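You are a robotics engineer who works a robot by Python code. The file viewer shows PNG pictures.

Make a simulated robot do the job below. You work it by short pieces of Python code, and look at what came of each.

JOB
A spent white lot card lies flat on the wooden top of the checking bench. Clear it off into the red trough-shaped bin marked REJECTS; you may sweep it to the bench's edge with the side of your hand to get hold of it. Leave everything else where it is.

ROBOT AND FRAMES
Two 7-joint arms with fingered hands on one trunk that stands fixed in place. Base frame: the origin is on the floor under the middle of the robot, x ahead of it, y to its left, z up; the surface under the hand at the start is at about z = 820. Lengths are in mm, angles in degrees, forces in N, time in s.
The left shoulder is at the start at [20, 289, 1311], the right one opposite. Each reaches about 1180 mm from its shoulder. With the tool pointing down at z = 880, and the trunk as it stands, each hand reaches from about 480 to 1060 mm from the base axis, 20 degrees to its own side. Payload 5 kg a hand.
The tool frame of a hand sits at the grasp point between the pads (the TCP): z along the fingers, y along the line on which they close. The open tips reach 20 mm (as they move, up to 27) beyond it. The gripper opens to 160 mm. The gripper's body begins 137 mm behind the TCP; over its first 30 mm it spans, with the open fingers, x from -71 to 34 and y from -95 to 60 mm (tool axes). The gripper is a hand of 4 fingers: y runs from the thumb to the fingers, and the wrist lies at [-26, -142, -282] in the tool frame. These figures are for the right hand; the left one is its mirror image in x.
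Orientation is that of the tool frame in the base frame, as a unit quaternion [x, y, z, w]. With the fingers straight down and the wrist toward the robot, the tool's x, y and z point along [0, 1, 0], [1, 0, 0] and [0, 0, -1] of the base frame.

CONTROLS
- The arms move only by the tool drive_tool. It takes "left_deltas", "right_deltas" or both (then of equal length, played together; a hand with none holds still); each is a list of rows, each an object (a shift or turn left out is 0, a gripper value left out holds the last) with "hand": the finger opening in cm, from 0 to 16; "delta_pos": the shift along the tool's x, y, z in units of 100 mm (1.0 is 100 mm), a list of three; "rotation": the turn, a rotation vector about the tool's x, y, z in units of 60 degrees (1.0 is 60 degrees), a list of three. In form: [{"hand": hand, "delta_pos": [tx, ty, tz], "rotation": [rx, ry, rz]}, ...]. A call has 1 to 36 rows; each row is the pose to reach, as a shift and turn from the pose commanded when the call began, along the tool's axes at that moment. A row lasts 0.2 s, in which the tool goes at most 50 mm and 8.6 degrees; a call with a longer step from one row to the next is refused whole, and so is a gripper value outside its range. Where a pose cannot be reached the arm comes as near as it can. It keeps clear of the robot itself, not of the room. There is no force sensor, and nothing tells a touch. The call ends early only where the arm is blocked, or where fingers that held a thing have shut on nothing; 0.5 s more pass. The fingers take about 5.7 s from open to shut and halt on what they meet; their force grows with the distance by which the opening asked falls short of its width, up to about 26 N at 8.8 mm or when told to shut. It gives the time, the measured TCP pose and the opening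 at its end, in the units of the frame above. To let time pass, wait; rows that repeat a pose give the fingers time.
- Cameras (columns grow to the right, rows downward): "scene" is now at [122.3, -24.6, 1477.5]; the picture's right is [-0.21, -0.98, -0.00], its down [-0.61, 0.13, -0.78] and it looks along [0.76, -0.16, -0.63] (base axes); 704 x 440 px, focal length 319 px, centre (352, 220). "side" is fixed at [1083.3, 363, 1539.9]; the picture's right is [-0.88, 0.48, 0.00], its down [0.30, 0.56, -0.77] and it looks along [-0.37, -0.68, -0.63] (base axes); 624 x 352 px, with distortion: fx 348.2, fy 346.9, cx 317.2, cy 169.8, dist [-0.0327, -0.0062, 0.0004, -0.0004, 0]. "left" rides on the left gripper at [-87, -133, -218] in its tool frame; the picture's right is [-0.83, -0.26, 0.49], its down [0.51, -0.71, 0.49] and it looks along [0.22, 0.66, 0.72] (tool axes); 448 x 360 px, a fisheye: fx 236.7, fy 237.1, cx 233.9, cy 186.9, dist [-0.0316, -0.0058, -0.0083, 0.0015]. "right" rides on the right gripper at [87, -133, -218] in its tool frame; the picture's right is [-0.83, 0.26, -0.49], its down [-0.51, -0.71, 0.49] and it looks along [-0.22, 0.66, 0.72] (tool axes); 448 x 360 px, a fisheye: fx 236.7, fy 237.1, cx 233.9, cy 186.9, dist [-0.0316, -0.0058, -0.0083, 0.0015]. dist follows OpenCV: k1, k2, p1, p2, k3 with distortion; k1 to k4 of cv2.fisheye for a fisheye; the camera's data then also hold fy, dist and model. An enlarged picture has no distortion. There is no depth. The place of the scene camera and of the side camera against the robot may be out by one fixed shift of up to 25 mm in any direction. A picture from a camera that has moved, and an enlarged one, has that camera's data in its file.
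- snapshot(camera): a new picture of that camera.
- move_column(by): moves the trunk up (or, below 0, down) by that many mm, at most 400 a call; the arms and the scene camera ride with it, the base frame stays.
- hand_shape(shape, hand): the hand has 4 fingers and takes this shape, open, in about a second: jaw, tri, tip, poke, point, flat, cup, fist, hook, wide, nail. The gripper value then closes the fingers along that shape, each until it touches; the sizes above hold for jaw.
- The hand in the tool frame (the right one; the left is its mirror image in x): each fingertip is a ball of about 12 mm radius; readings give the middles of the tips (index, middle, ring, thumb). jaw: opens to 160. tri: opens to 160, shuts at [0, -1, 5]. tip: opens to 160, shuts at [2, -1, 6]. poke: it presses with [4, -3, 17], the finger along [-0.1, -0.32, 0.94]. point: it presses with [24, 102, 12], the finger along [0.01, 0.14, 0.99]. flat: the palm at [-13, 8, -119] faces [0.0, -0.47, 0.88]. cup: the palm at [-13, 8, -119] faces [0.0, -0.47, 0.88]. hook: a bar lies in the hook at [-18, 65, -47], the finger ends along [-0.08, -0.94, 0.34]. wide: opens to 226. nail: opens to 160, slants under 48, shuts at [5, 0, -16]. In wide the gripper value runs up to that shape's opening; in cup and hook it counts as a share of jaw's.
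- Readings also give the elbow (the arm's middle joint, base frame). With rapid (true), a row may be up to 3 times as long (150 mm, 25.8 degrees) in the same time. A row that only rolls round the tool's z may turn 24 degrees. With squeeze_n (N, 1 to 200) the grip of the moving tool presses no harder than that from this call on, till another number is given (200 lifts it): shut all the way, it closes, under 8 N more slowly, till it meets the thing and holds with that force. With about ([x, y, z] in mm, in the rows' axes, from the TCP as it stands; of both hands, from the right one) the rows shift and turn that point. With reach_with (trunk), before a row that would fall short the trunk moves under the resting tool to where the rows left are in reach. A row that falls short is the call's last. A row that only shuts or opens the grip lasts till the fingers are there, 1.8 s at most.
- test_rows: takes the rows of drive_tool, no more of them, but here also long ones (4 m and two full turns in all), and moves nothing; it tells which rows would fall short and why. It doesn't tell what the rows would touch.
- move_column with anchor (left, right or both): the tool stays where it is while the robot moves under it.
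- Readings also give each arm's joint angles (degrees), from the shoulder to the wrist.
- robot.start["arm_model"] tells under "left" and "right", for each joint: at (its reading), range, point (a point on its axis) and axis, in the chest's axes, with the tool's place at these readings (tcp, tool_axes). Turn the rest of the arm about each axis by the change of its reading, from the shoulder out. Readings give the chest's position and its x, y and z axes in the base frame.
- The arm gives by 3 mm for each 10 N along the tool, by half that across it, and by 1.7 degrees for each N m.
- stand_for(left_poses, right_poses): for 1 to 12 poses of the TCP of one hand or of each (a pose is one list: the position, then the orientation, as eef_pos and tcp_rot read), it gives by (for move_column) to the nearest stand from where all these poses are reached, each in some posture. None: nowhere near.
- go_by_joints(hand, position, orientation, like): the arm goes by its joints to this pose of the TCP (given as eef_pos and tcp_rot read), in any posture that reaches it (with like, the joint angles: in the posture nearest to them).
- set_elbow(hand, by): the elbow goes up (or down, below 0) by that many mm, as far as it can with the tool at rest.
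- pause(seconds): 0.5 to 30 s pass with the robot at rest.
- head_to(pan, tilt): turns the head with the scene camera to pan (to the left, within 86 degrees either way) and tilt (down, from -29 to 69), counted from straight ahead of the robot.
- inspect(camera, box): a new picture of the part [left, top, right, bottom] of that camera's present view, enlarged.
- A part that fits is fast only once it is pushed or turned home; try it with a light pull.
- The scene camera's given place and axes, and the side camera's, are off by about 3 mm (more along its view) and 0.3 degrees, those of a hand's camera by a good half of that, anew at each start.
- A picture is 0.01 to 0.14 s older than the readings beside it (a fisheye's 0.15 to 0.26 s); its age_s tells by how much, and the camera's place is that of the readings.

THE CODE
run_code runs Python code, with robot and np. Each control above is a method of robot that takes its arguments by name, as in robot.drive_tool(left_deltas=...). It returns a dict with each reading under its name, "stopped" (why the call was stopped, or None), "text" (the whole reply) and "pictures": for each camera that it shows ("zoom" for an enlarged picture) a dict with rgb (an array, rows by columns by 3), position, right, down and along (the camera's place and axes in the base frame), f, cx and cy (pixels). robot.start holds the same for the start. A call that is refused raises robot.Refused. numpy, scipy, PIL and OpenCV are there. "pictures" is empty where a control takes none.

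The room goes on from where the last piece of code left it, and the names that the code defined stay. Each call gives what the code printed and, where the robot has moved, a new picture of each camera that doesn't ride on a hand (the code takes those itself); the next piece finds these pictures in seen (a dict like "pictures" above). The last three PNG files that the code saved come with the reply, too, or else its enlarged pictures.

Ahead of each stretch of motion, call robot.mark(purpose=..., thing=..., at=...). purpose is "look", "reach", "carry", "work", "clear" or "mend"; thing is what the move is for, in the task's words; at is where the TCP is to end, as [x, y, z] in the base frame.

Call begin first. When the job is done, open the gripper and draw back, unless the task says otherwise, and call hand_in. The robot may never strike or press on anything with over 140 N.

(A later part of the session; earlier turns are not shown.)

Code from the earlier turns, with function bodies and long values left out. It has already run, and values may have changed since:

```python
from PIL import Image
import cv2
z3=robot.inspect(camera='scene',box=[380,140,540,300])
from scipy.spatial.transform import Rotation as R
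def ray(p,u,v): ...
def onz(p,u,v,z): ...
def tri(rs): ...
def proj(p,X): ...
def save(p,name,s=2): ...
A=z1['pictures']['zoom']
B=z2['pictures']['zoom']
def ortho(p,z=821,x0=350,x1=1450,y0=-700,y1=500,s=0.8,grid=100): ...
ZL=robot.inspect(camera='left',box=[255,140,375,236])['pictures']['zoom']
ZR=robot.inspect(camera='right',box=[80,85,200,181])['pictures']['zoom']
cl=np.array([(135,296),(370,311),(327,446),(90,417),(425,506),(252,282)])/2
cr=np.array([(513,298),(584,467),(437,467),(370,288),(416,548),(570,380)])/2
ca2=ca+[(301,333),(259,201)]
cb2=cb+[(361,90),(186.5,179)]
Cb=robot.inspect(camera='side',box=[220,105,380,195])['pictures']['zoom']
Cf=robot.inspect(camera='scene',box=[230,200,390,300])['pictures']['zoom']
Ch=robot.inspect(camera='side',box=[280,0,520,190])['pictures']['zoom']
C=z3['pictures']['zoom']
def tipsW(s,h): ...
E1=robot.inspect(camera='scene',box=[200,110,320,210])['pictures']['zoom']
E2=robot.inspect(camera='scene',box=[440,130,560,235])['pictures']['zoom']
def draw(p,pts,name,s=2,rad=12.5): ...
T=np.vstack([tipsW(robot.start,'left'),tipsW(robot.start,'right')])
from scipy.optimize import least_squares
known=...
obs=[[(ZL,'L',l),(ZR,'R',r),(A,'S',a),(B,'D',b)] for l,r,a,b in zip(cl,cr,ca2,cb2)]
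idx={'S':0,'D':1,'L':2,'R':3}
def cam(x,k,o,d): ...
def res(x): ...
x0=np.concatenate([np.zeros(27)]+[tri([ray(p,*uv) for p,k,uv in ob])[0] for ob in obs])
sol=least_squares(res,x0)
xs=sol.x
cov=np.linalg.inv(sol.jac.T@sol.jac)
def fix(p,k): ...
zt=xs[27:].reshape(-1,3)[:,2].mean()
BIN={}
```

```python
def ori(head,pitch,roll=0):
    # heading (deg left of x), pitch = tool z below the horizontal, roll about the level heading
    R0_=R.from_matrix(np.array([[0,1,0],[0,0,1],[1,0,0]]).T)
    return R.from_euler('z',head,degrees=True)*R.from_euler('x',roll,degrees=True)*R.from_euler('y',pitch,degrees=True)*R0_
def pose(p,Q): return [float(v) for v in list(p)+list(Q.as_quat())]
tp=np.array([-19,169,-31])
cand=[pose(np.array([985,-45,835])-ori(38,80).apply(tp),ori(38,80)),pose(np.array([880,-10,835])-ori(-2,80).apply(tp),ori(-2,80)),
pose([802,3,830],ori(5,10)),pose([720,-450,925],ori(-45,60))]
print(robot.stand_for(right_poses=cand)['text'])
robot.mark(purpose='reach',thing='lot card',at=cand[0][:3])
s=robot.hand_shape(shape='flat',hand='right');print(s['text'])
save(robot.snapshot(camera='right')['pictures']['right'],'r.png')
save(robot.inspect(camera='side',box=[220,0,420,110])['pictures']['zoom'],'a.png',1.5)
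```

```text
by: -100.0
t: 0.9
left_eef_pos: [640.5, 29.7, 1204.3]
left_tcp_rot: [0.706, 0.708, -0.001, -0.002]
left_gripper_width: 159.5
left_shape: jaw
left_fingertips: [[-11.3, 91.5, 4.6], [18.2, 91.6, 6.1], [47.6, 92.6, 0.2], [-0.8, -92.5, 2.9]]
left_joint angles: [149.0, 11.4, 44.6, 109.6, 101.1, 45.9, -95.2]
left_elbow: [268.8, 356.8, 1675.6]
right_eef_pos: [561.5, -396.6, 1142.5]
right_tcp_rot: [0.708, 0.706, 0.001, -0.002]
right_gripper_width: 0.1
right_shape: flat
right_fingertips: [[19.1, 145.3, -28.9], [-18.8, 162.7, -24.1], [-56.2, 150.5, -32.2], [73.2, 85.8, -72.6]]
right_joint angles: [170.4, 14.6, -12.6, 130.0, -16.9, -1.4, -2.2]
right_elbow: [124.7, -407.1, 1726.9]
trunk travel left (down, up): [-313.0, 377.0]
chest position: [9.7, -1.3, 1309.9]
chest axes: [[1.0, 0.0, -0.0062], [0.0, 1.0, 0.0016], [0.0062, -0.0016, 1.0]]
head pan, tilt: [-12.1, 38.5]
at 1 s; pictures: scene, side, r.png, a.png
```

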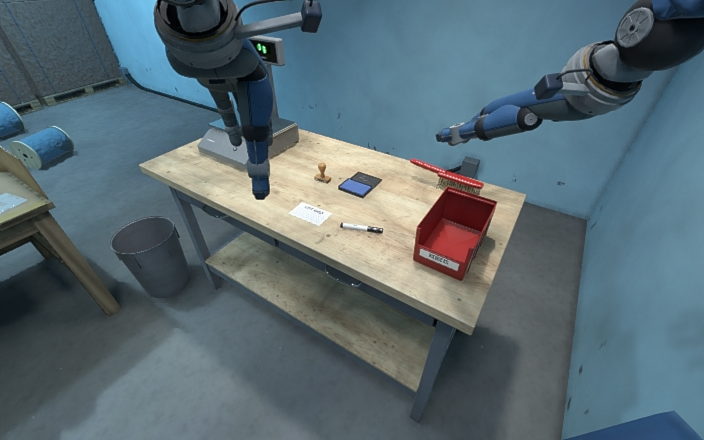

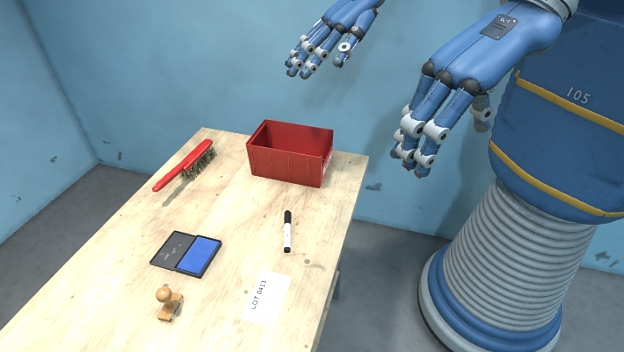

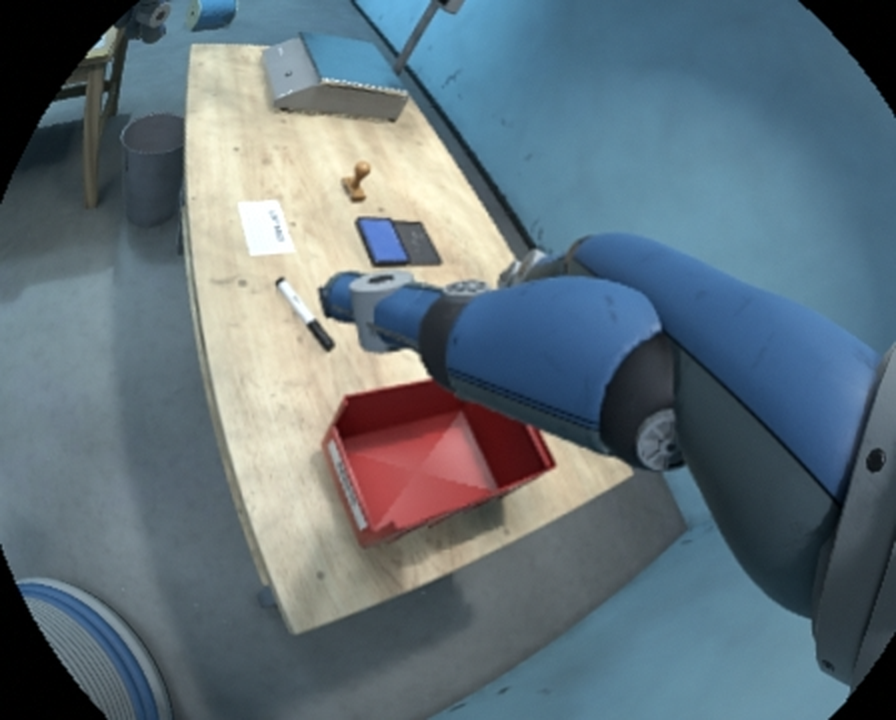

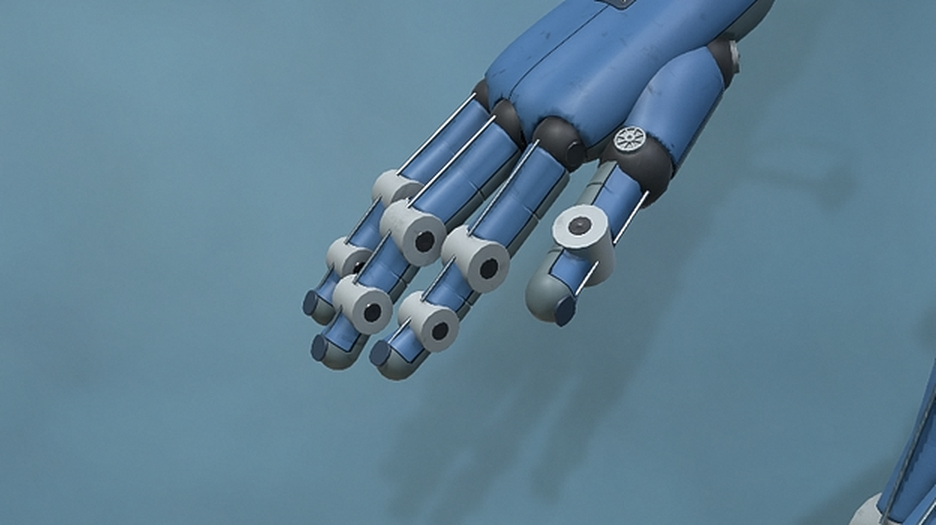

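```python
for c in cand: print(np.array(c[:3]),robot.stand_for(right_poses=[c])['text'])
for hd in (0,10):
  for pt in (5,15,20,25):
    print(hd,pt,robot.stand_for(right_poses=[pose([802,3,830],ori(hd,pt))])['text'],robot.stand_for(right_poses=[pose([780,-19,830],ori(hd,pt))])['text'])
```

```text
[ 846.4 -129.2  775.1] by: -200.0
[719.7  14.6 775.1] by: 0.0
[802.   3. 830.] by: -200.0
[ 720. -450.  925.] by: 0.0
0 5 by: -200.0 by: -200.0
0 15 by: -200.0 by: -100.0
0 20 by: -100.0 by: -100.0
0 25 by: -100.0 by: -100.0
10 5 by: -200.0 by: -200.0
10 15 by: -100.0 by: -100.0
10 20 by: -100.0 by: -100.0
10 25 by: -100.0 by: 0.0
at 1 s; pictures: scene, side
```

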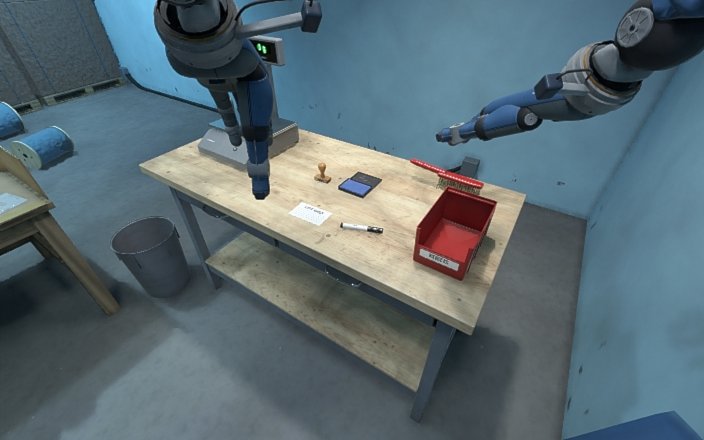

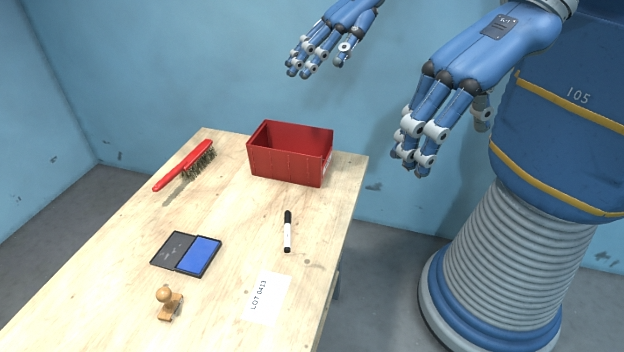

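```python
from scipy.spatial.transform import Slerp
AM=robot.start['arm_model']
def fk(q,h='right',st=None):
    st=st or s;m=AM[h];Q=R.identity();t=np.zeros(3);pts=[]
    for i in range(7):
        p=np.array(m['point'][i]);pts.append(Q.apply(p)+t)
        Qi=R.from_rotvec(np.radians(q[i]-m['at'][i])*np.array(m['axis'][i]))
        t=t+Q.apply(p-Qi.apply(p));Q=Q*Qi
    Cq=R.from_matrix(np.array(st['chest axes']).T);c=np.array(st['chest position'])
    return Cq.apply(Q.apply(m['tcp'])+t)+c,Cq*Q*R.from_matrix(np.array(m['tool_axes']).T),Cq.apply(np.array(pts))+c
print(fk(s['right_joint angles']))
cmd=[np.array(s['right_eef_pos']),R.from_quat(s['right_tcp_rot'])]
def rows(poses,base=None):
    p0,Q0=base or cmd;out=[]
    for ps in poses:
        r={'delta_pos':(Q0.inv().apply(np.array(ps[0])-p0)/100).tolist(),'rotation':((Q0.inv()*ps[1]).as_rotvec(degrees=True)/60).tolist()}
        if len(ps)>2 and ps[2] is not None:r['hand']=float(ps[2])
        out.append(r)
    return out
FT=np.array(s['right_fingertips']);tp=FT[1:3].mean(0)
def fp(c,Q):return (np.array(c,float)-Q.apply(tp),Q)
print(ori(0,80,8.5).apply(FT))
seq=[fp([900,-150,1000],ori(25,85,5)),fp([980,-50,835],ori(35,80,8.5)),fp([873,-11,835],ori(-7,80,8.5)),fp([850,-11,950],ori(0,65,4)),([760,0,850],ori(5,30)),([802,3,830],ori(5,15))]
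for n in range(1,len(seq)+1):
    t=robot.test_rows(right_deltas=rows(seq[:n]));print(n,t['text'])
```

```text
(array([ 555.2, -392.5, 1147.7]), Rotation.from_matrix(array([[ 0.,  1.,  0.],
                            [ 1., -0.,  0.],
                            [ 0.,  0., -1.]])), array([[  21.7, -207.3, 1310.9],
       [  21.7, -288.1, 1310.9],
       [  43.4, -322. , 1438.9],
       [ 127. , -408.1, 1730. ],
       [ 235.2, -419.5, 1647.5],
       [ 411. , -419.4, 1428.7],
       [ 444.4, -419.3, 1384.9]]))
[[138.1  11.   55.9]
 [156.  -26.3  48.6]
 [142.6 -64.1  48.9]
 [ 71.9  59.6  96.3]]
1 every row is in reach
right fingertips at the last pose, as now bent (base frame): [[863.0, -101.0, 1007.0], [895.0, -128.0, 1000.0], [900.0, -167.0, 1005.0], [784.0, -83.0, 1050.0]]
2 every row is in reach
right fingertips at the last pose, as now bent (base frame): [[936.0, -9.0, 844.0], [972.0, -29.0, 836.0], [983.0, -67.0, 838.0], [853.0, -7.0, 884.0]]
3 every row is in reach
right fingertips at the last pose, as now bent (base frame): [[866.0, 47.0, 844.0], [879.0, 8.0, 836.0], [862.0, -28.0, 838.0], [805.0, 104.0, 884.0]]
4 every row is in reach
right fingertips at the last pose, as now bent (base frame): [[837.0, 47.0, 951.0], [854.0, 9.0, 952.0], [841.0, -28.0, 953.0], [763.0, 100.0, 969.0]]
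5 every row is in reach
right fingertips at the last pose, as now bent (base frame): [[803.0, 25.0, 992.0], [819.0, -12.0, 1004.0], [809.0, -50.0, 1000.0], [730.0, 72.0, 962.0]]
6 every row is in reach
right fingertips at the last pose, as now bent (base frame): [[807.0, 25.0, 980.0], [819.0, -12.0, 995.0], [811.0, -50.0, 987.0], [744.0, 73.0, 933.0]]
at 1 s; pictures: scene, side
```

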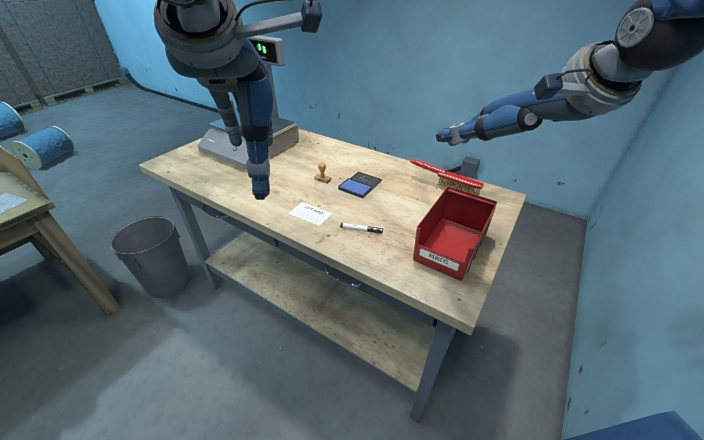

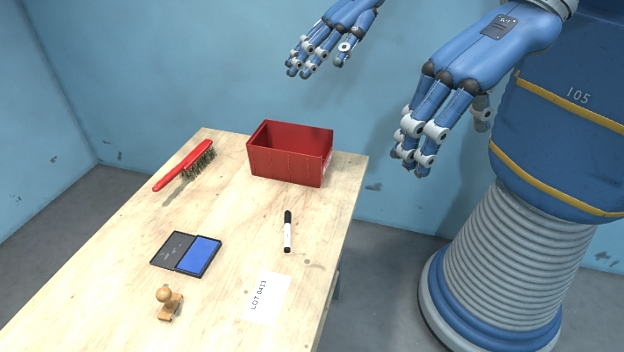

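```python
def segd(P,a,b):
    t=np.clip((P-a)@(b-a)/((b-a)@(b-a)),0,1);return np.linalg.norm(P-(a+t*(b-a)))
def bez(P,t):
    P=[np.array(p,float) for p in P]
    while len(P)>1:P=[a*(1-t)+b*t for a,b in zip(P[:-1],P[1:])]
    return P[0]
def ease(n):
    t=np.arange(1,n+1)/n;return 0.35*t+0.65*(3*t**2-2*t**3)
W=np.array([-26,-142,-282.]);FL=np.array([-26,-65,-182.])
c0=cmd[0]+cmd[1].apply(tp);c1=np.array([982.5,-47.2,860]);Q1=ori(35,80,10)
sl=Slerp([0,1],R.concatenate([cmd[1],Q1]))
path=[fp(bez([c0,[930,-170,1060],c1],t),sl(t)) for t in ease(18)]
LT=tipsW(s,'left');prev=cmd
for p,Q in path:
    w=p+Q.apply(W);f=p+Q.apply(FL);tips=p+Q.apply(FT)
    print(p,w,round(np.linalg.norm(p-prev[0])),'bin',round(segd(w,BIN['topFL'],BIN['topBL'])),round(segd(f,BIN['topFL'],BIN['topBL'])),'left',round(min(np.linalg.norm(a-b) for a in list(tips)+[w,p+Q.apply([87,-133,-218])] for b in LT)));prev=(p,Q)
print(robot.test_rows(right_deltas=rows(path))['text'])
```

```text
[ 571.6 -385.5 1136.6] [ 429.5 -416.  1418.1] 16 bin 546 424 left 339
[ 585.8 -370.1 1128. ] [ 443.2 -405.8 1408.6] 23 bin 530 408 left 320
[ 603.1 -351.2 1116.8] [ 460.  -393.5 1396.3] 28 bin 509 387 left 298
[ 622.8 -329.6 1103.1] [ 479.4 -379.8 1381.1] 32 bin 486 364 left 273
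[ 644.  -306.4 1086.9] [ 500.7 -365.3 1363.3] 35 bin 459 338 left 248
[ 666.1 -282.3 1068.5] [ 523.1 -350.6 1342.9] 38 bin 430 311 left 225
[ 688.3 -257.9 1048.1] [ 546.1 -336.3 1320.1] 39 bin 399 284 left 207
[ 710.  -234.1 1025.9] [ 569.  -322.8 1295.4] 39 bin 368 257 left 195
[ 730.7 -211.3 1002.1] [ 591.5 -310.4 1268.9] 39 bin 336 232 left 191
[ 749.9 -190.   977.4] [ 613.  -299.4 1241.3] 38 bin 304 209 left 195
[ 767.4 -170.6  952. ] [ 633.2 -289.8 1213. ] 36 bin 273 189 left 206
[ 783.  -153.1  926.6] [ 651.7 -281.8 1184.6] 35 bin 243 173 left 215
[ 796.5 -137.9  901.8] [ 668.4 -275.2 1157. ] 32 bin 214 162 left 224
[ 807.9 -124.8  878.4] [ 683.  -270.1 1130.7] 29 bin 189 155 left 227
[ 817.2 -114.1  856.9] [ 695.5 -266.1 1106.8] 26 bin 167 153 left 234
[ 824.5 -105.5  838.3] [ 705.6 -263.2 1086. ] 22 bin 149 154 left 242
[829.9 -99.1 823.2] [ 713.4 -261.3 1069.1] 17 bin 136 156 left 250
[833.5 -94.8 812.4] [ 718.7 -260.1 1057.1] 12 bin 127 159 left 257
every row is in reach
right fingertips at the last pose, as now bent (base frame): [[939.0, -6.0, 870.0], [974.0, -26.0, 862.0], [986.0, -64.0, 862.0], [857.0, -5.0, 912.0]]
at 1 s; pictures: scene, side
```

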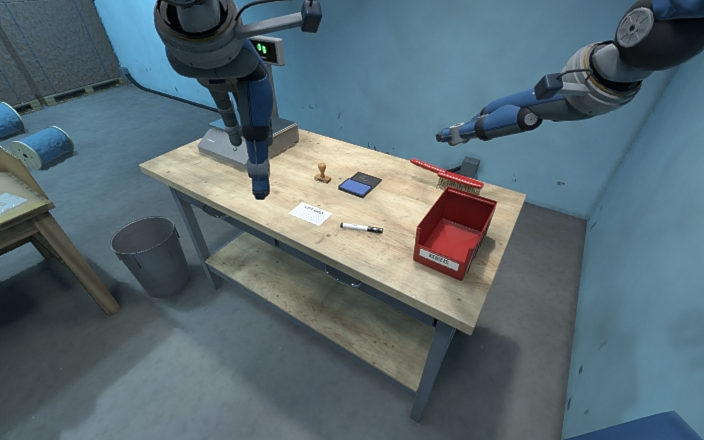

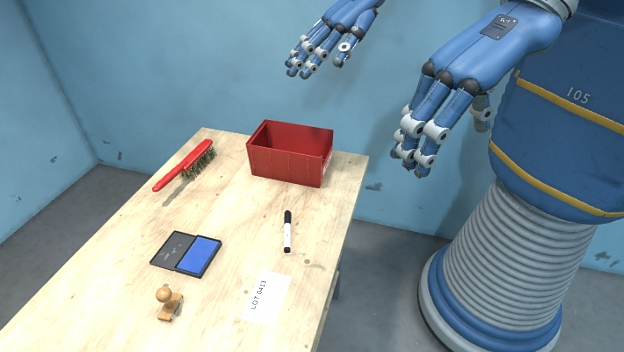

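```python
def go(path,**kw):
    global s,cmd
    s=robot.drive_tool(right_deltas=rows(path),**kw)
    cmd=[np.array(path[-1][0],float),path[-1][1]]
    Qm=R.from_quat(s['right_tcp_rot'])
    print('stopped',s['stopped'],'t',s['t'],'pos',s['right_eef_pos'],'err',np.array(s['right_eef_pos'])-cmd[0],np.round((Qm*cmd[1].inv()).as_rotvec(degrees=True),2).tolist())
    print('w',s['right_gripper_width'],'tips',s['right_fingertips']);print(tipsW(s,'right'));print('q',s['right_joint angles'],'elbow',s['right_elbow'],'chest',s['chest position'])
    if s['stopped']:print(s['text'])
c1=np.array([982.5,-47.2,849]);Q1=ori(32,80,10)
sl=Slerp([0,1],R.concatenate([cmd[1],Q1]))
path=[fp(bez([c0,[930,-170,1060],c1],t),sl(t)) for t in ease(18)]
robot.mark(purpose='reach',thing='lot card',at=path[-1][0].tolist())
go(path)
a=fix(robot.inspect(camera='side',box=[210,230,370,350])['pictures']['zoom'],'D')
b=fix(robot.inspect(camera='scene',box=[260,160,420,260])['pictures']['zoom'],'S')
draw(a,tipsW(s,'right'),'a.png');draw(b,tipsW(s,'right'),'b.png',1.7)
R1=robot.snapshot(camera='right')['pictures']['right'];CARD=xs[27:39].reshape(4,3);draw(R1,CARD,'r.png',2,2)
```

```text
stopped None t 5.9 pos [827.6, -85.3, 802.5] err [-3.6  1.6  1.1] [-0.16, -0.03, 0.01]
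w 153.7 tips [[21.1, 153.4, -39.3], [-18.6, 168.2, -31.3], [-56.6, 156.5, -38.7], [66.2, 89.7, -75.1]]
[[944.9  -0.7 870.3]
 [978.7 -24.6 858.3]
 [988.1 -63.9 857. ]
 [865.1  -3.  902. ]]
q [96.1, 20.6, 39.5, 75.0, -38.2, 2.1, -14.4] elbow [446.1, -426.9, 1329.7] chest [11.3, -1.0, 1310.8]
at 6 s; pictures: scene, side, a.png, b.png, r.png
```

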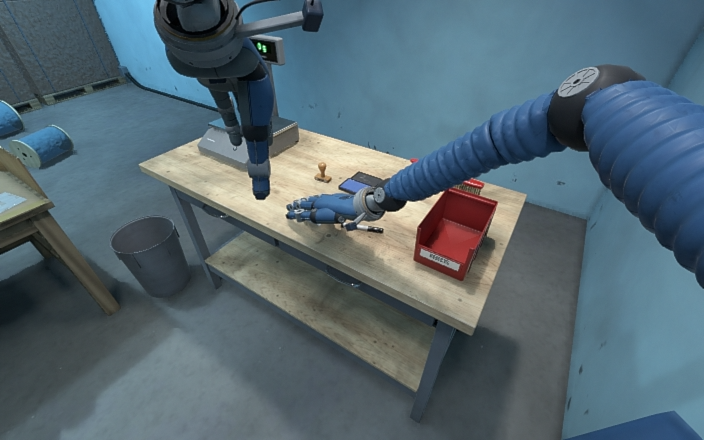

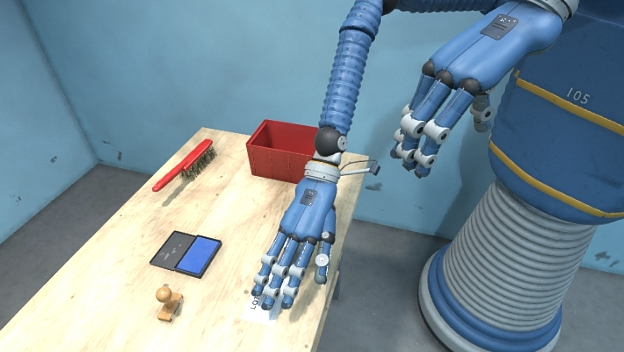

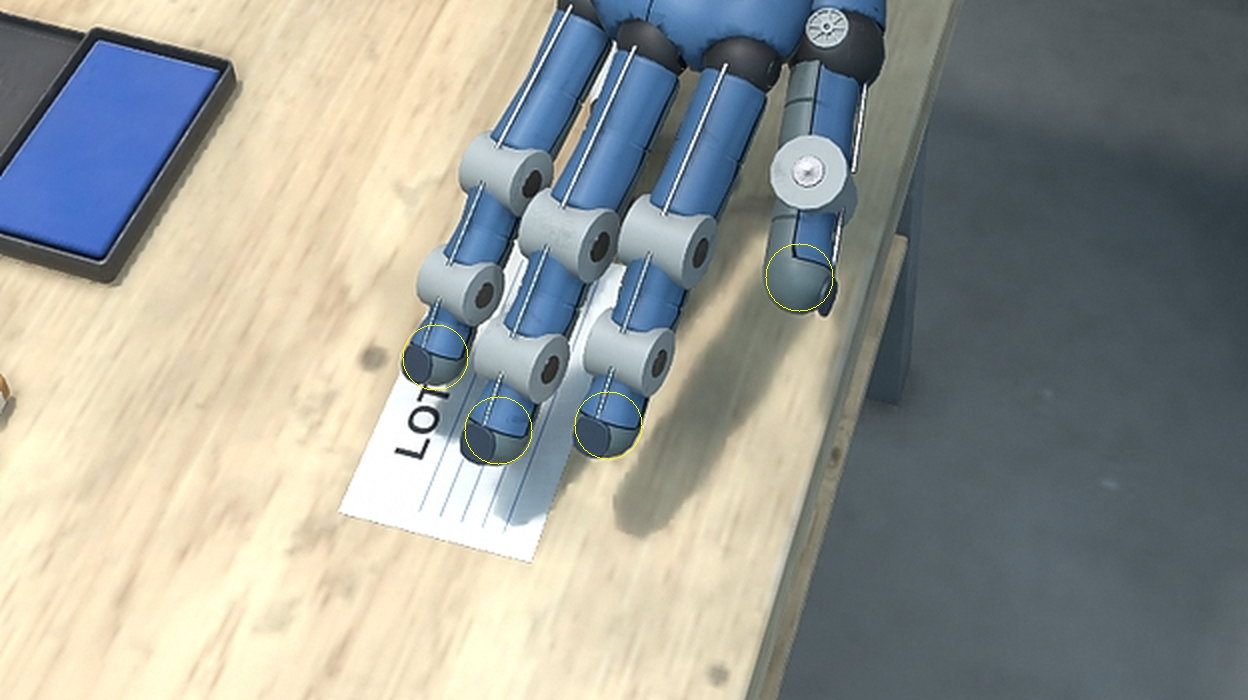

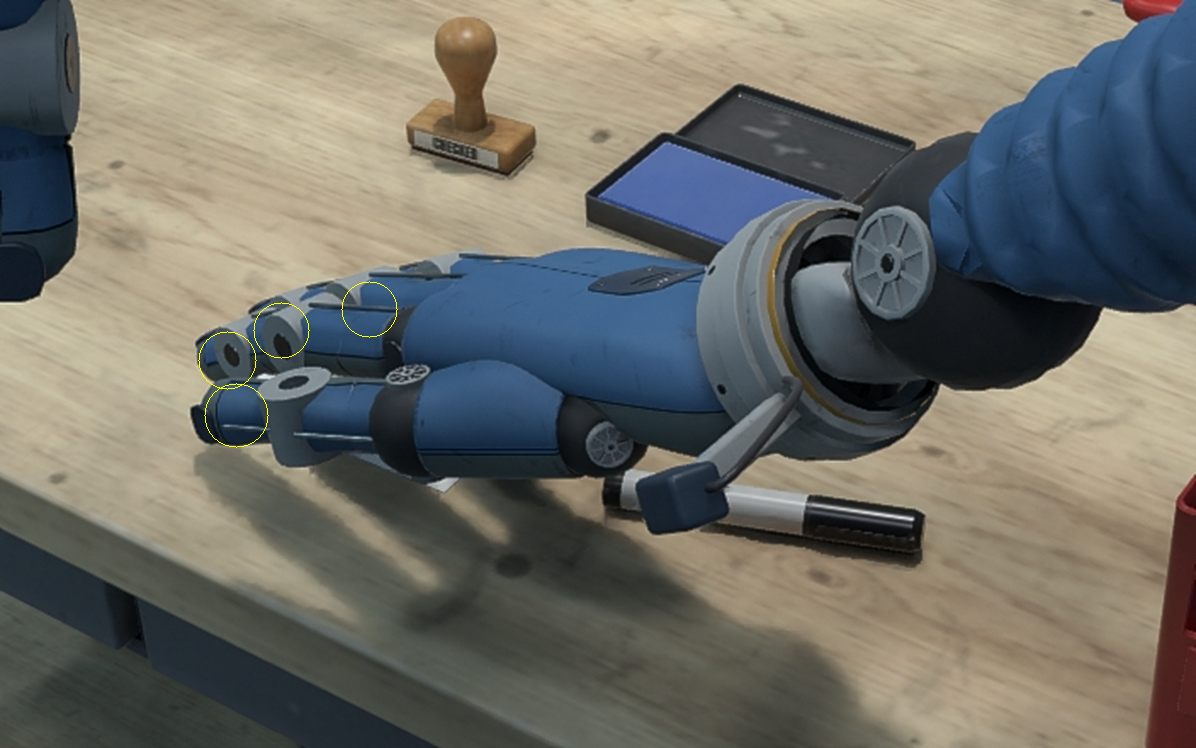

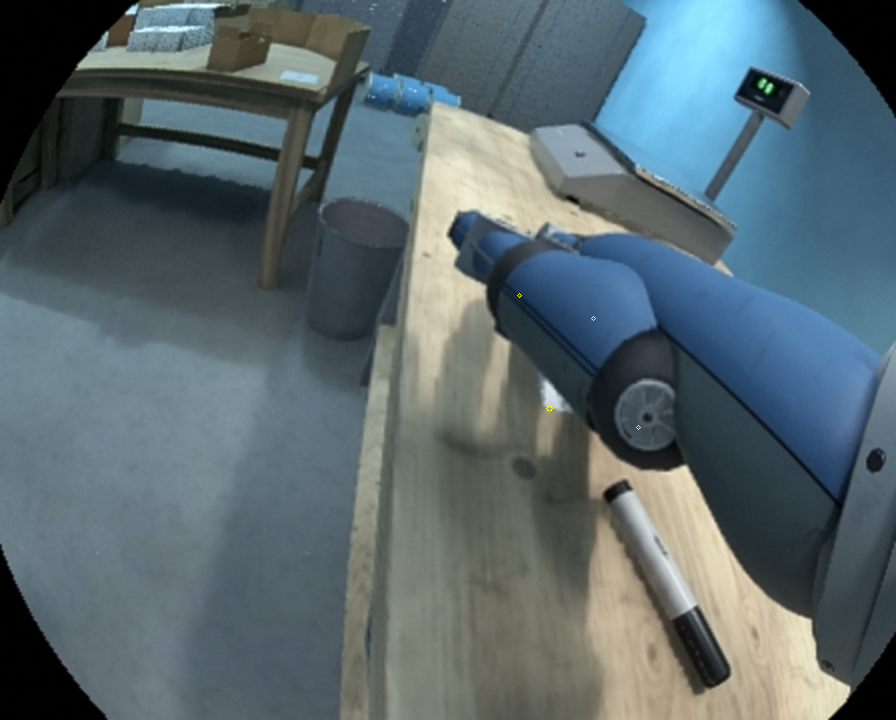

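```python
ZR1=robot.inspect(camera='right',box=[180,115,330,255])['pictures']['zoom']
k3=tri([ray(fix(A,'S'),33.5,282),ray(fix(B,'D'),358.5,338)]);print(k3)
draw(ZR1,list(xs[27:].reshape(-1,3))+[k3[0]],'r.png',2,1)
print(proj(ZR1,list(xs[27:].reshape(-1,3))+[k3[0]])*2,ZR1['position'])
ZL1=robot.inspect(camera='left',box=[255,140,335,204])['pictures']['zoom'];draw(fix(ZL1,'L'),tipsW(s,'right'),'l.png',2)
```

```text
(array([941.4,  77.4, 821.8]), [np.float64(0.39813260764558367), np.float64(0.3981326076457684)])
[[665.7 302.6]
 [803.1 614.9]
 [536.1 555.1]
 [453.5 240. ]
 [482.7 727.6]
 [760.7 447.7]
 [206.9 125.9]] [ 658.4 -127.9 1005.2]
at 6 s; pictures: r.png, l.png
```

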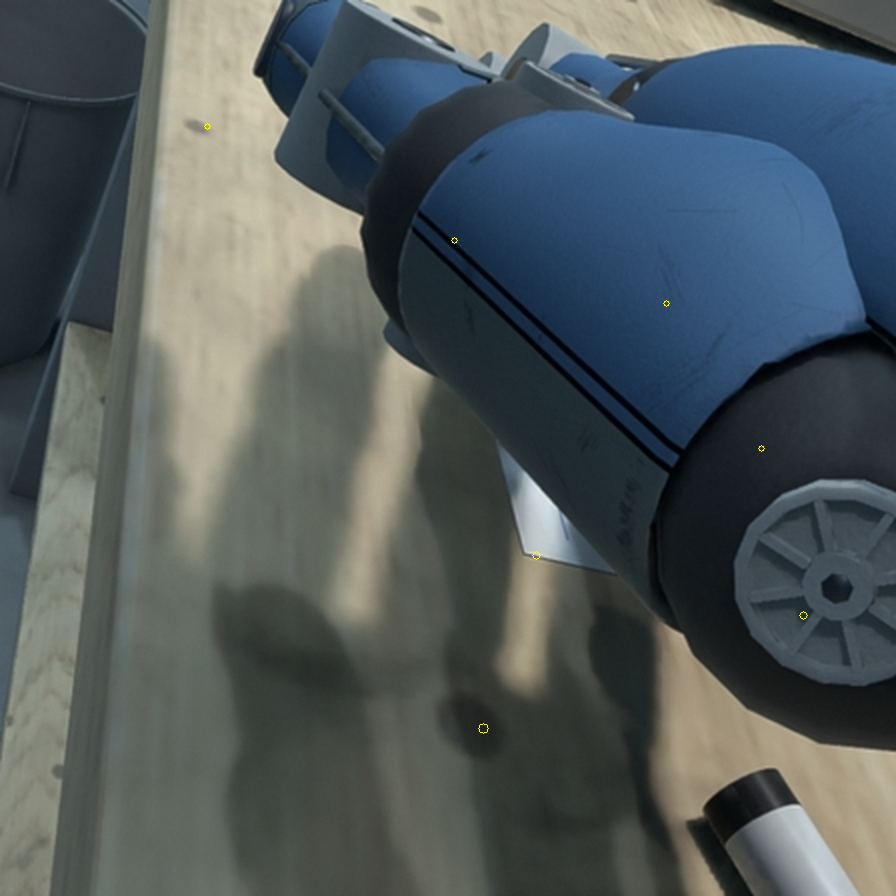

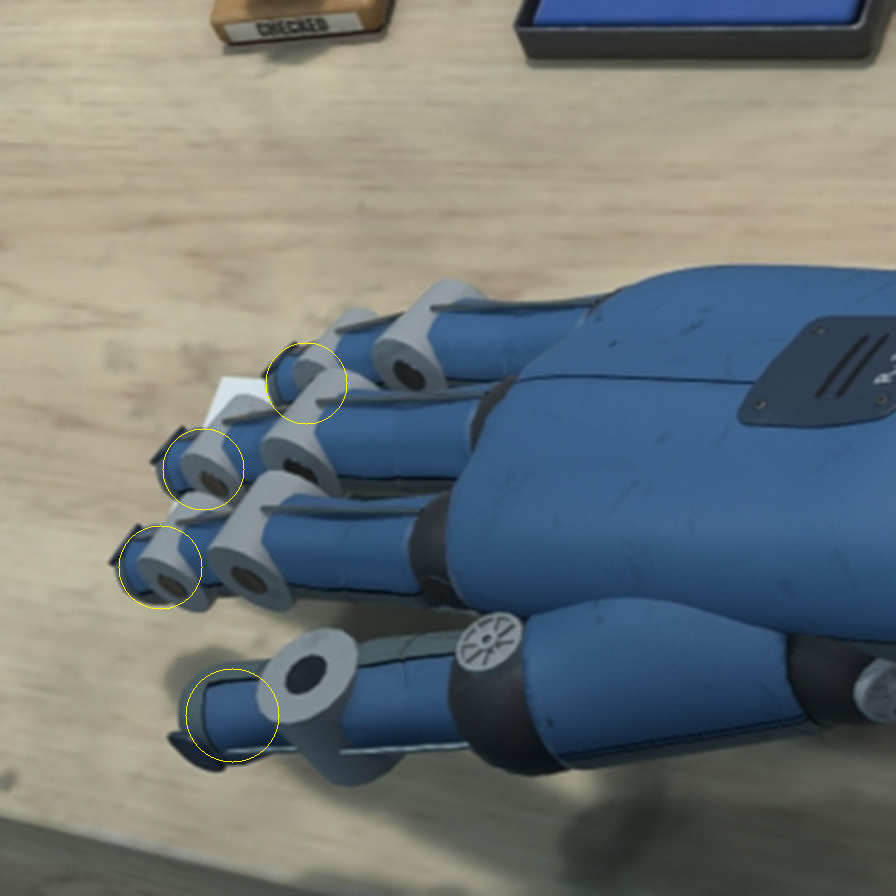

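```python
def sync():
    global cmd
    cmd=[np.array(s['right_eef_pos']),R.from_quat(s['right_tcp_rot'])]
sync();FT=np.array(s['right_fingertips']);tp=FT[1:3].mean(0)
Q1=ori(32,80,8.2);print(Q1.apply(FT))
c0=cmd[0]+cmd[1].apply(tp);c1=np.array([983,-44.5,831.5])
sl=Slerp([0,1],R.concatenate([cmd[1],Q1]))
path=[fp(bez([c0,c1],t),sl(t)) for t in (0.35,0.65,0.87,1)]
robot.mark(purpose='reach',thing='lot card',at=path[-1][0].tolist())
go(path);print(np.array(s['right_fingertips'])-FT)
a=fix(robot.inspect(camera='side',box=[210,230,370,350])['pictures']['zoom'],'D');draw(a,tipsW(s,'right'),'a.png')
```

```text
[[116.2  86.2  67.7]
 [150.2  62.   56.8]
 [159.6  22.7  56.5]
 [ 35.9  84.6  98.1]]
stopped None t 7.3 pos [827.4, -87.7, 776.2] err [-0.7 -0.8  1.4] [0.18, -0.03, 0.28]
w 153.7 tips [[21.1, 153.4, -39.3], [-18.6, 168.2, -31.3], [-56.6, 156.5, -38.7], [66.2, 89.7, -75.1]]
[[943.1  -1.1 844.2]
 [977.2 -25.1 833.2]
 [986.9 -64.4 832.9]
 [862.8  -3.2 874.5]]
q [94.0, 19.3, 38.5, 73.3, -38.5, 4.1, -15.0] elbow [448.2, -415.7, 1311.3] chest [11.3, -1.1, 1310.8]
[[0. 0. 0.]
 [0. 0. 0.]
 [0. 0. 0.]
 [0. 0. 0.]]
at 7 s; pictures: scene, side, a.png
```

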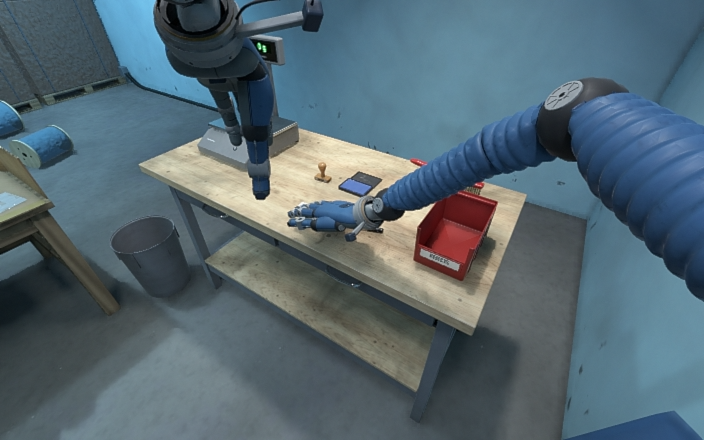

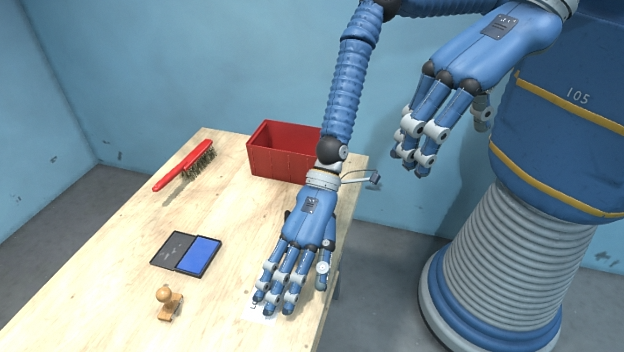

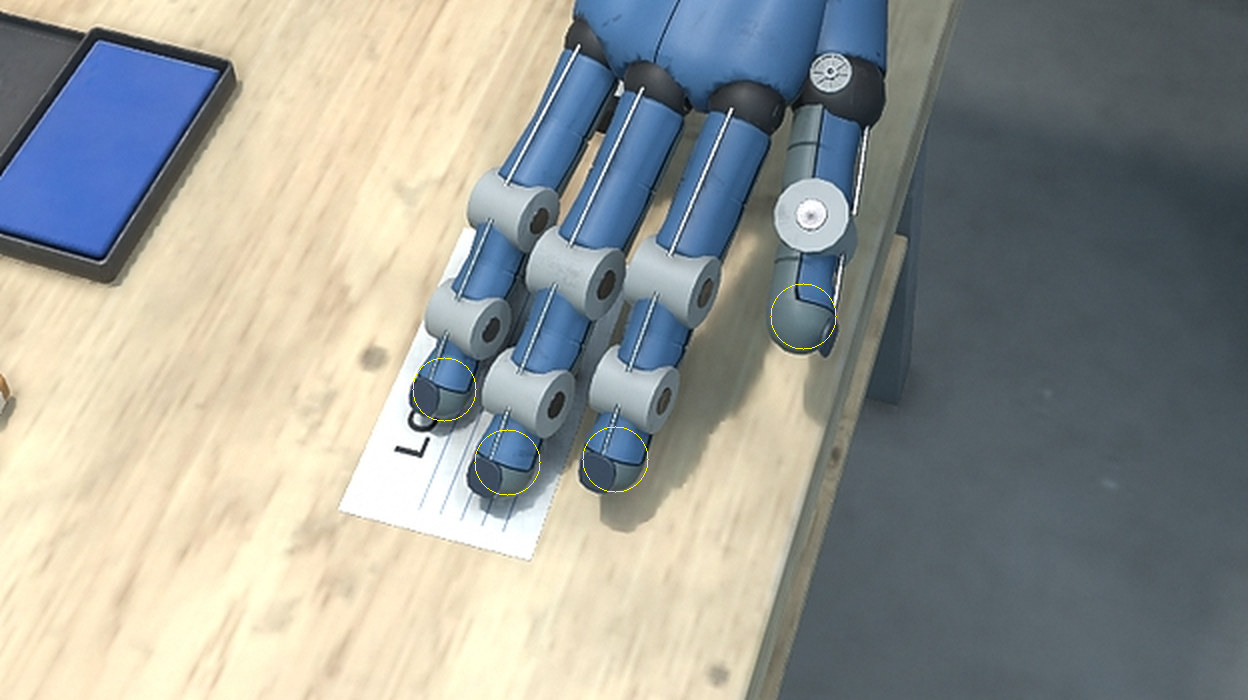

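```python
c1=np.array([983,-44.5,828.5])
path=[fp(c1,Q1)]
robot.mark(purpose='reach',thing='lot card',at=path[-1][0].tolist())
go(path);print(np.array(s['right_fingertips'])-FT)
a=fix(robot.inspect(camera='side',box=[230,270,310,330])['pictures']['zoom'],'D');save(a,'a.png')
```

```text
stopped None t 8.1 pos [828.6, -87.1, 774.0] err [ 0.5 -0.2  2.2] [0.28, -0.32, 0.09]
w 153.7 tips [[21.1, 153.4, -39.3], [-19.1, 170.1, -31.3], [-56.6, 157.5, -39.3], [66.2, 89.7, -75.1]]
[[944.3  -1.  842.8]
 [980.2 -24.6 832.2]
 [988.7 -64.  832.3]
 [863.8  -2.9 872.7]]
q [93.6, 19.4, 38.6, 73.3, -38.7, 4.7, -15.2] elbow [450.3, -418.0, 1313.0] chest [11.1, -1.1, 1310.8]
[[ 0.   0.   0. ]
 [-0.5  1.9  0. ]
 [ 0.   1.  -0.6]
 [ 0.   0.   0. ]]
at 8 s; pictures: scene, side, a.png
```

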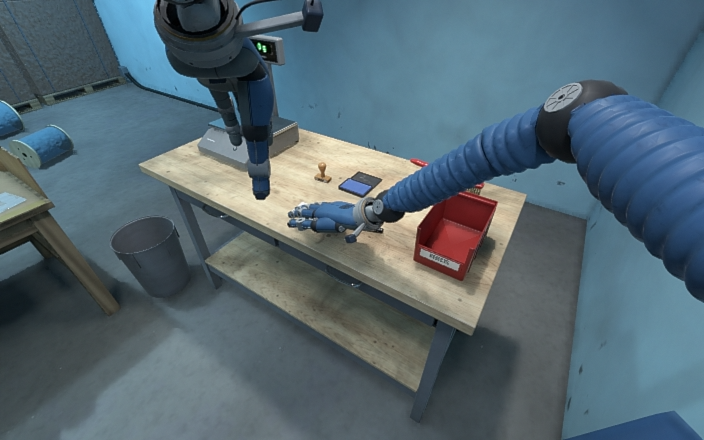

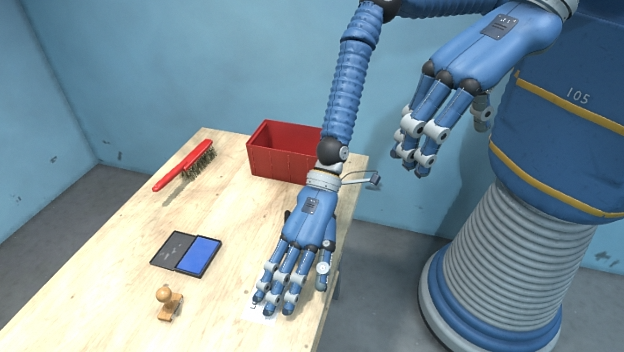

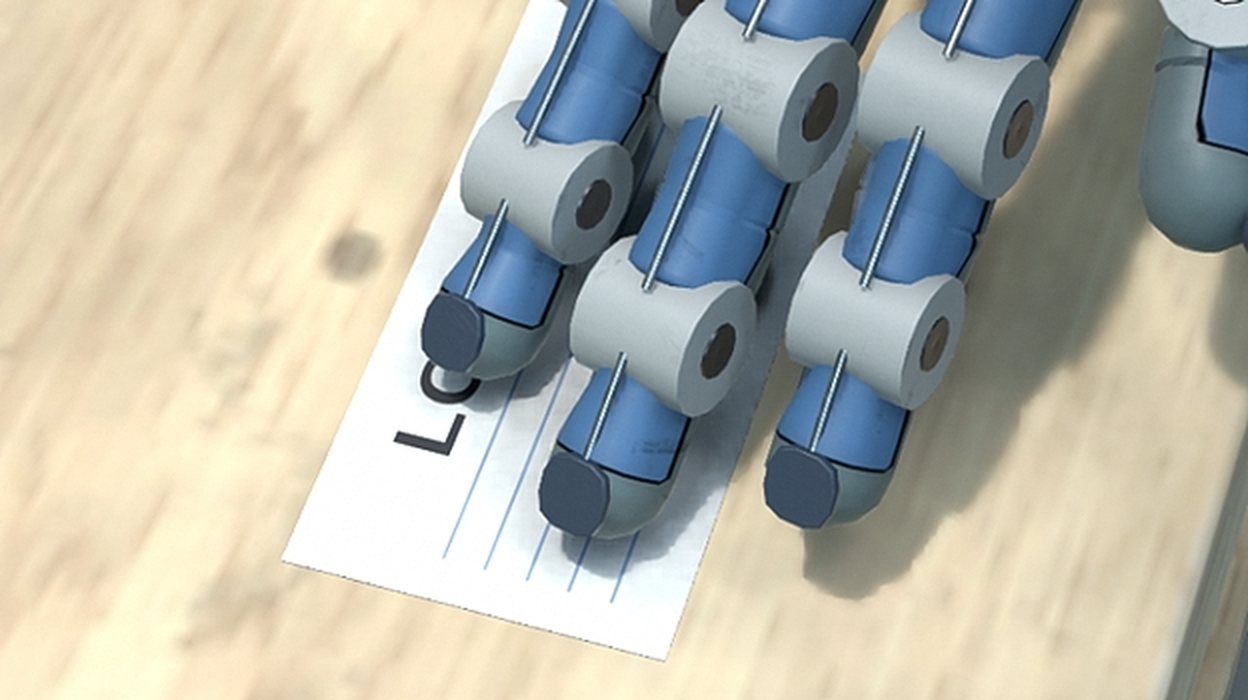

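```python
K0=np.array([967,-61.5]);K1=np.array([853,-12.]);off=np.array([16,17,0.])
def sweep(t,z=827):
    k=K0+(K1-K0)*t;Z=R.from_euler('z',-42*t,degrees=True)
    return fp(np.array([k[0],k[1],z])+Z.apply(off),Z*Q1)
path=[sweep(0.75*t) for t in ease(13)]
print(robot.test_rows(right_deltas=rows(path+[sweep(1)]))['text'])
robot.mark(purpose='work',thing='lot card',at=path[-1][0].tolist())
go(path);print(np.array(s['right_fingertips'])-FT)
a=fix(robot.inspect(camera='side',box=[240,250,360,340])['pictures']['zoom'],'D');save(a,'a.png')
b=fix(robot.inspect(camera='scene',box=[260,180,360,250])['pictures']['zoom'],'S');save(b,'b.png',1.5)
r=robot.inspect(camera='right',box=[180,95,330,235])['pictures']['zoom'];save(r,'r.png')
```

```text
every row is in reach
right fingertips at the last pose, as now bent (base frame): [[877.0, 48.0, 838.0], [888.0, 7.0, 829.0], [868.0, -29.0, 828.0], [816.0, 101.0, 868.0]]
stopped None t 11.3 pos [751.1, 27.5, 773.0] err [1.3 0.9 2.7] [-0.19, -0.86, 0.06]
w 153.7 tips [[21.1, 153.4, -39.3], [-18.6, 169.8, -31.6], [-56.8, 156.1, -38.0], [66.2, 89.7, -75.1]]
[[894.2  40.7 842.8]
 [912.2   2.2 832.8]
 [898.  -36.3 831.2]
 [824.4  81.3 872. ]]
q [106.5, -15.9, 16.4, 90.4, 27.6, 37.6, -12.7] elbow [439.6, -157.5, 1401.4] chest [10.2, 1.1, 1311.3]
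[[ 0.   0.   0. ]
 [ 0.   1.6 -0.3]
 [-0.2 -0.4  0.7]
 [ 0.   0.   0. ]]
at 11 s; pictures: scene, side, a.png, b.png, r.png
```

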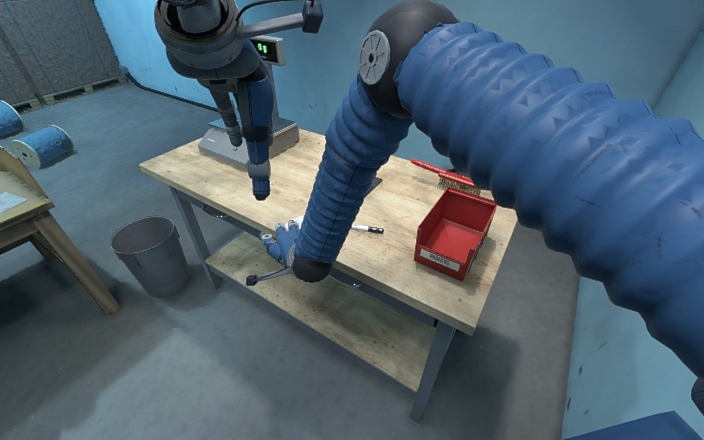

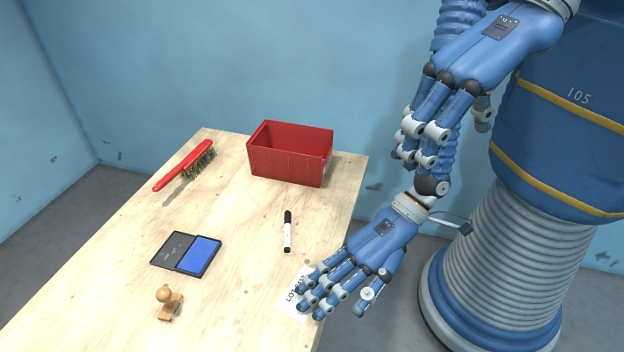

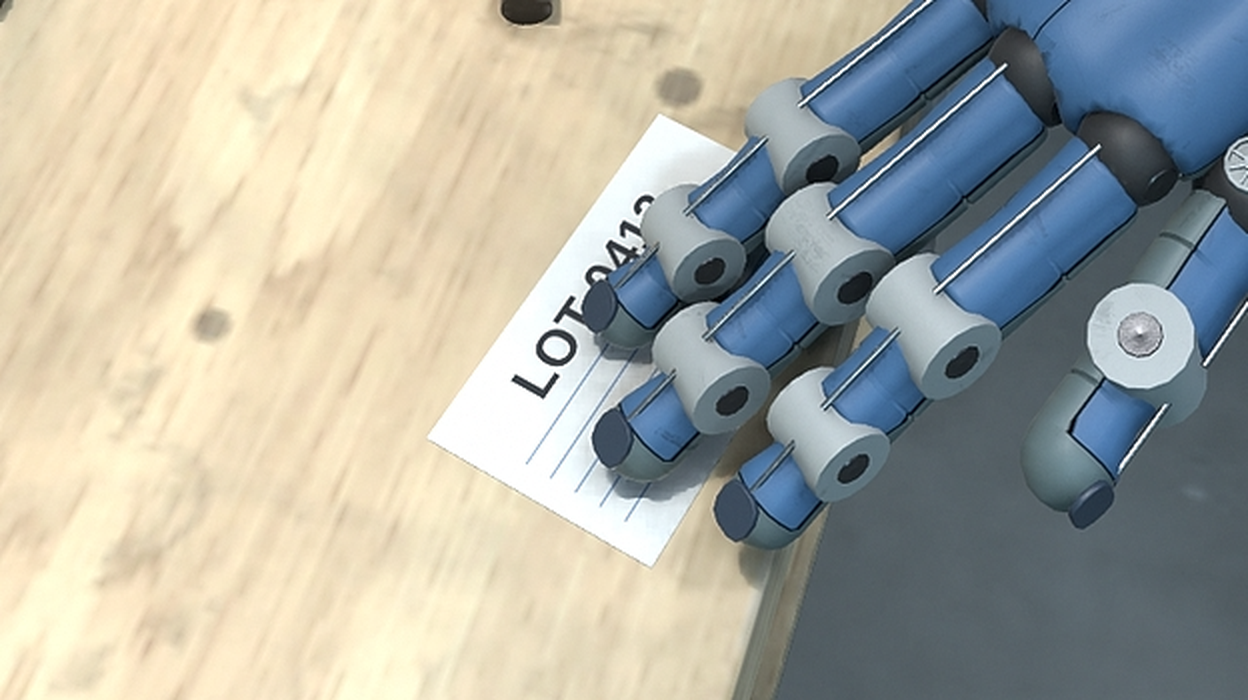

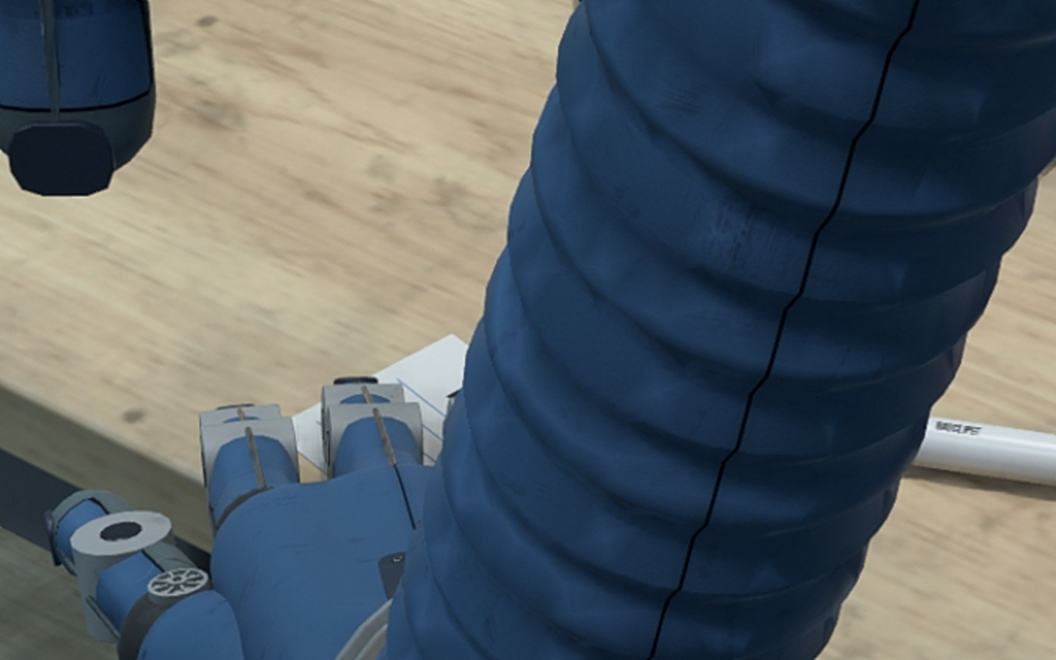

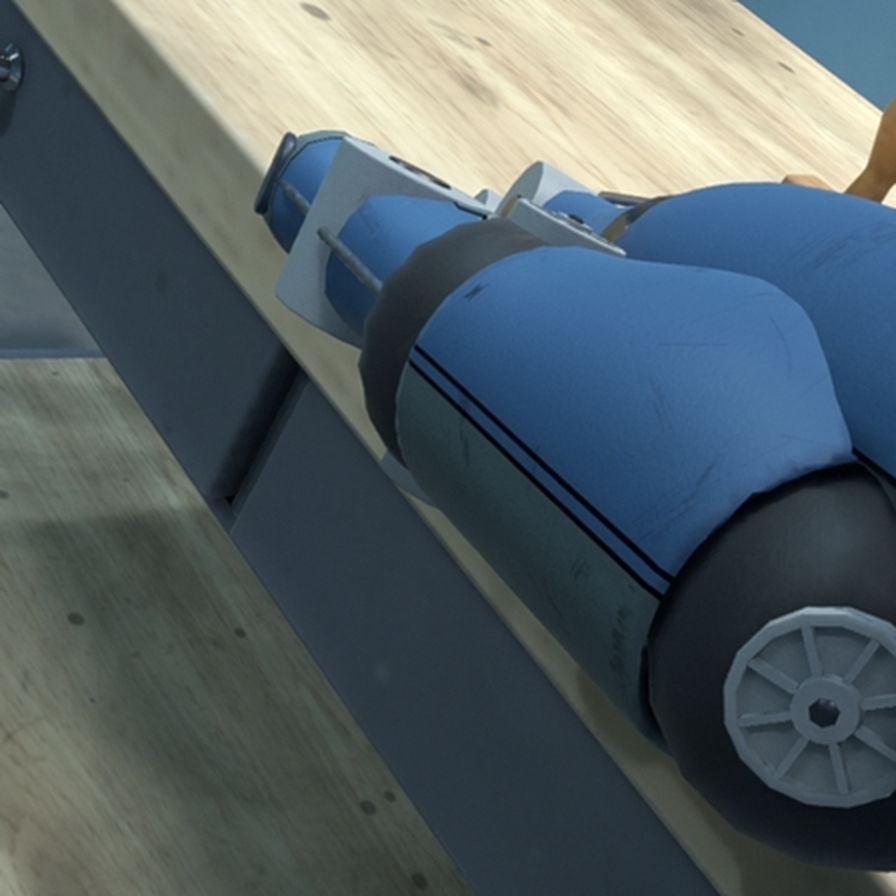

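```python
def cardpose(FLc,FRc,NRc):
    # far-left, far-right, near-right corners
    c=(FLc+NRc)/2;u=FRc-NRc
    return c,np.degrees(np.arctan2(u[1],u[0])),np.linalg.norm(u),np.linalg.norm(FLc-FRc)
P=[onz(a,u/2,v/2,zt) for u,v in [(652,568),(427,439),(660,114)]]
print(P,cardpose(*P))
for uv in [(735,700),(766,580)]:
    X=onz(a,uv[0]/2,uv[1]/2,zt);print(X,X[0]-X[1])
print(onz(a,679/2,87/2,zt))
l=fix(robot.inspect(camera='left',box=[250,160,330,224])['pictures']['zoom'],'L');save(l,'l.png')
save(robot.snapshot(camera='left')['pictures']['left'],'l2.png')
print(s['left_eef_pos'],s['left_fingertips'])
print(fk(s['right_joint angles'])[2])
```

```text
[array([924. ,  31.7, 822.5]), array([963.6, -32.8, 822.5]), array([855.1, -98.9, 822.5])] (array([889.6, -33.6, 822.5]), np.float64(31.36461225247732), np.float64(127.03254925838733), np.float64(75.67033302845643))
[920.8  74.2 822.5] 846.6666231773033
[898.   49.7 822.5] 848.3585451350914
[ 845.1 -105.1  822.5]
[640.8, 32.4, 1204.6] [[-11.3, 91.5, 4.6], [18.2, 91.6, 6.1], [47.6, 92.6, 0.2], [-0.8, -92.5, 2.9]]
[[  22.2 -204.9 1312.8]
 [  22.2 -285.7 1312.9]
 [ 146.  -248.9 1349.2]
 [ 441.6 -153.6 1401.5]
 [ 498.7 -108.7 1285.8]
 [ 552.1  -33.6 1020.7]
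 [ 593.   -28.1  984.3]]
at 11 s; pictures: l.png, l2.png
```

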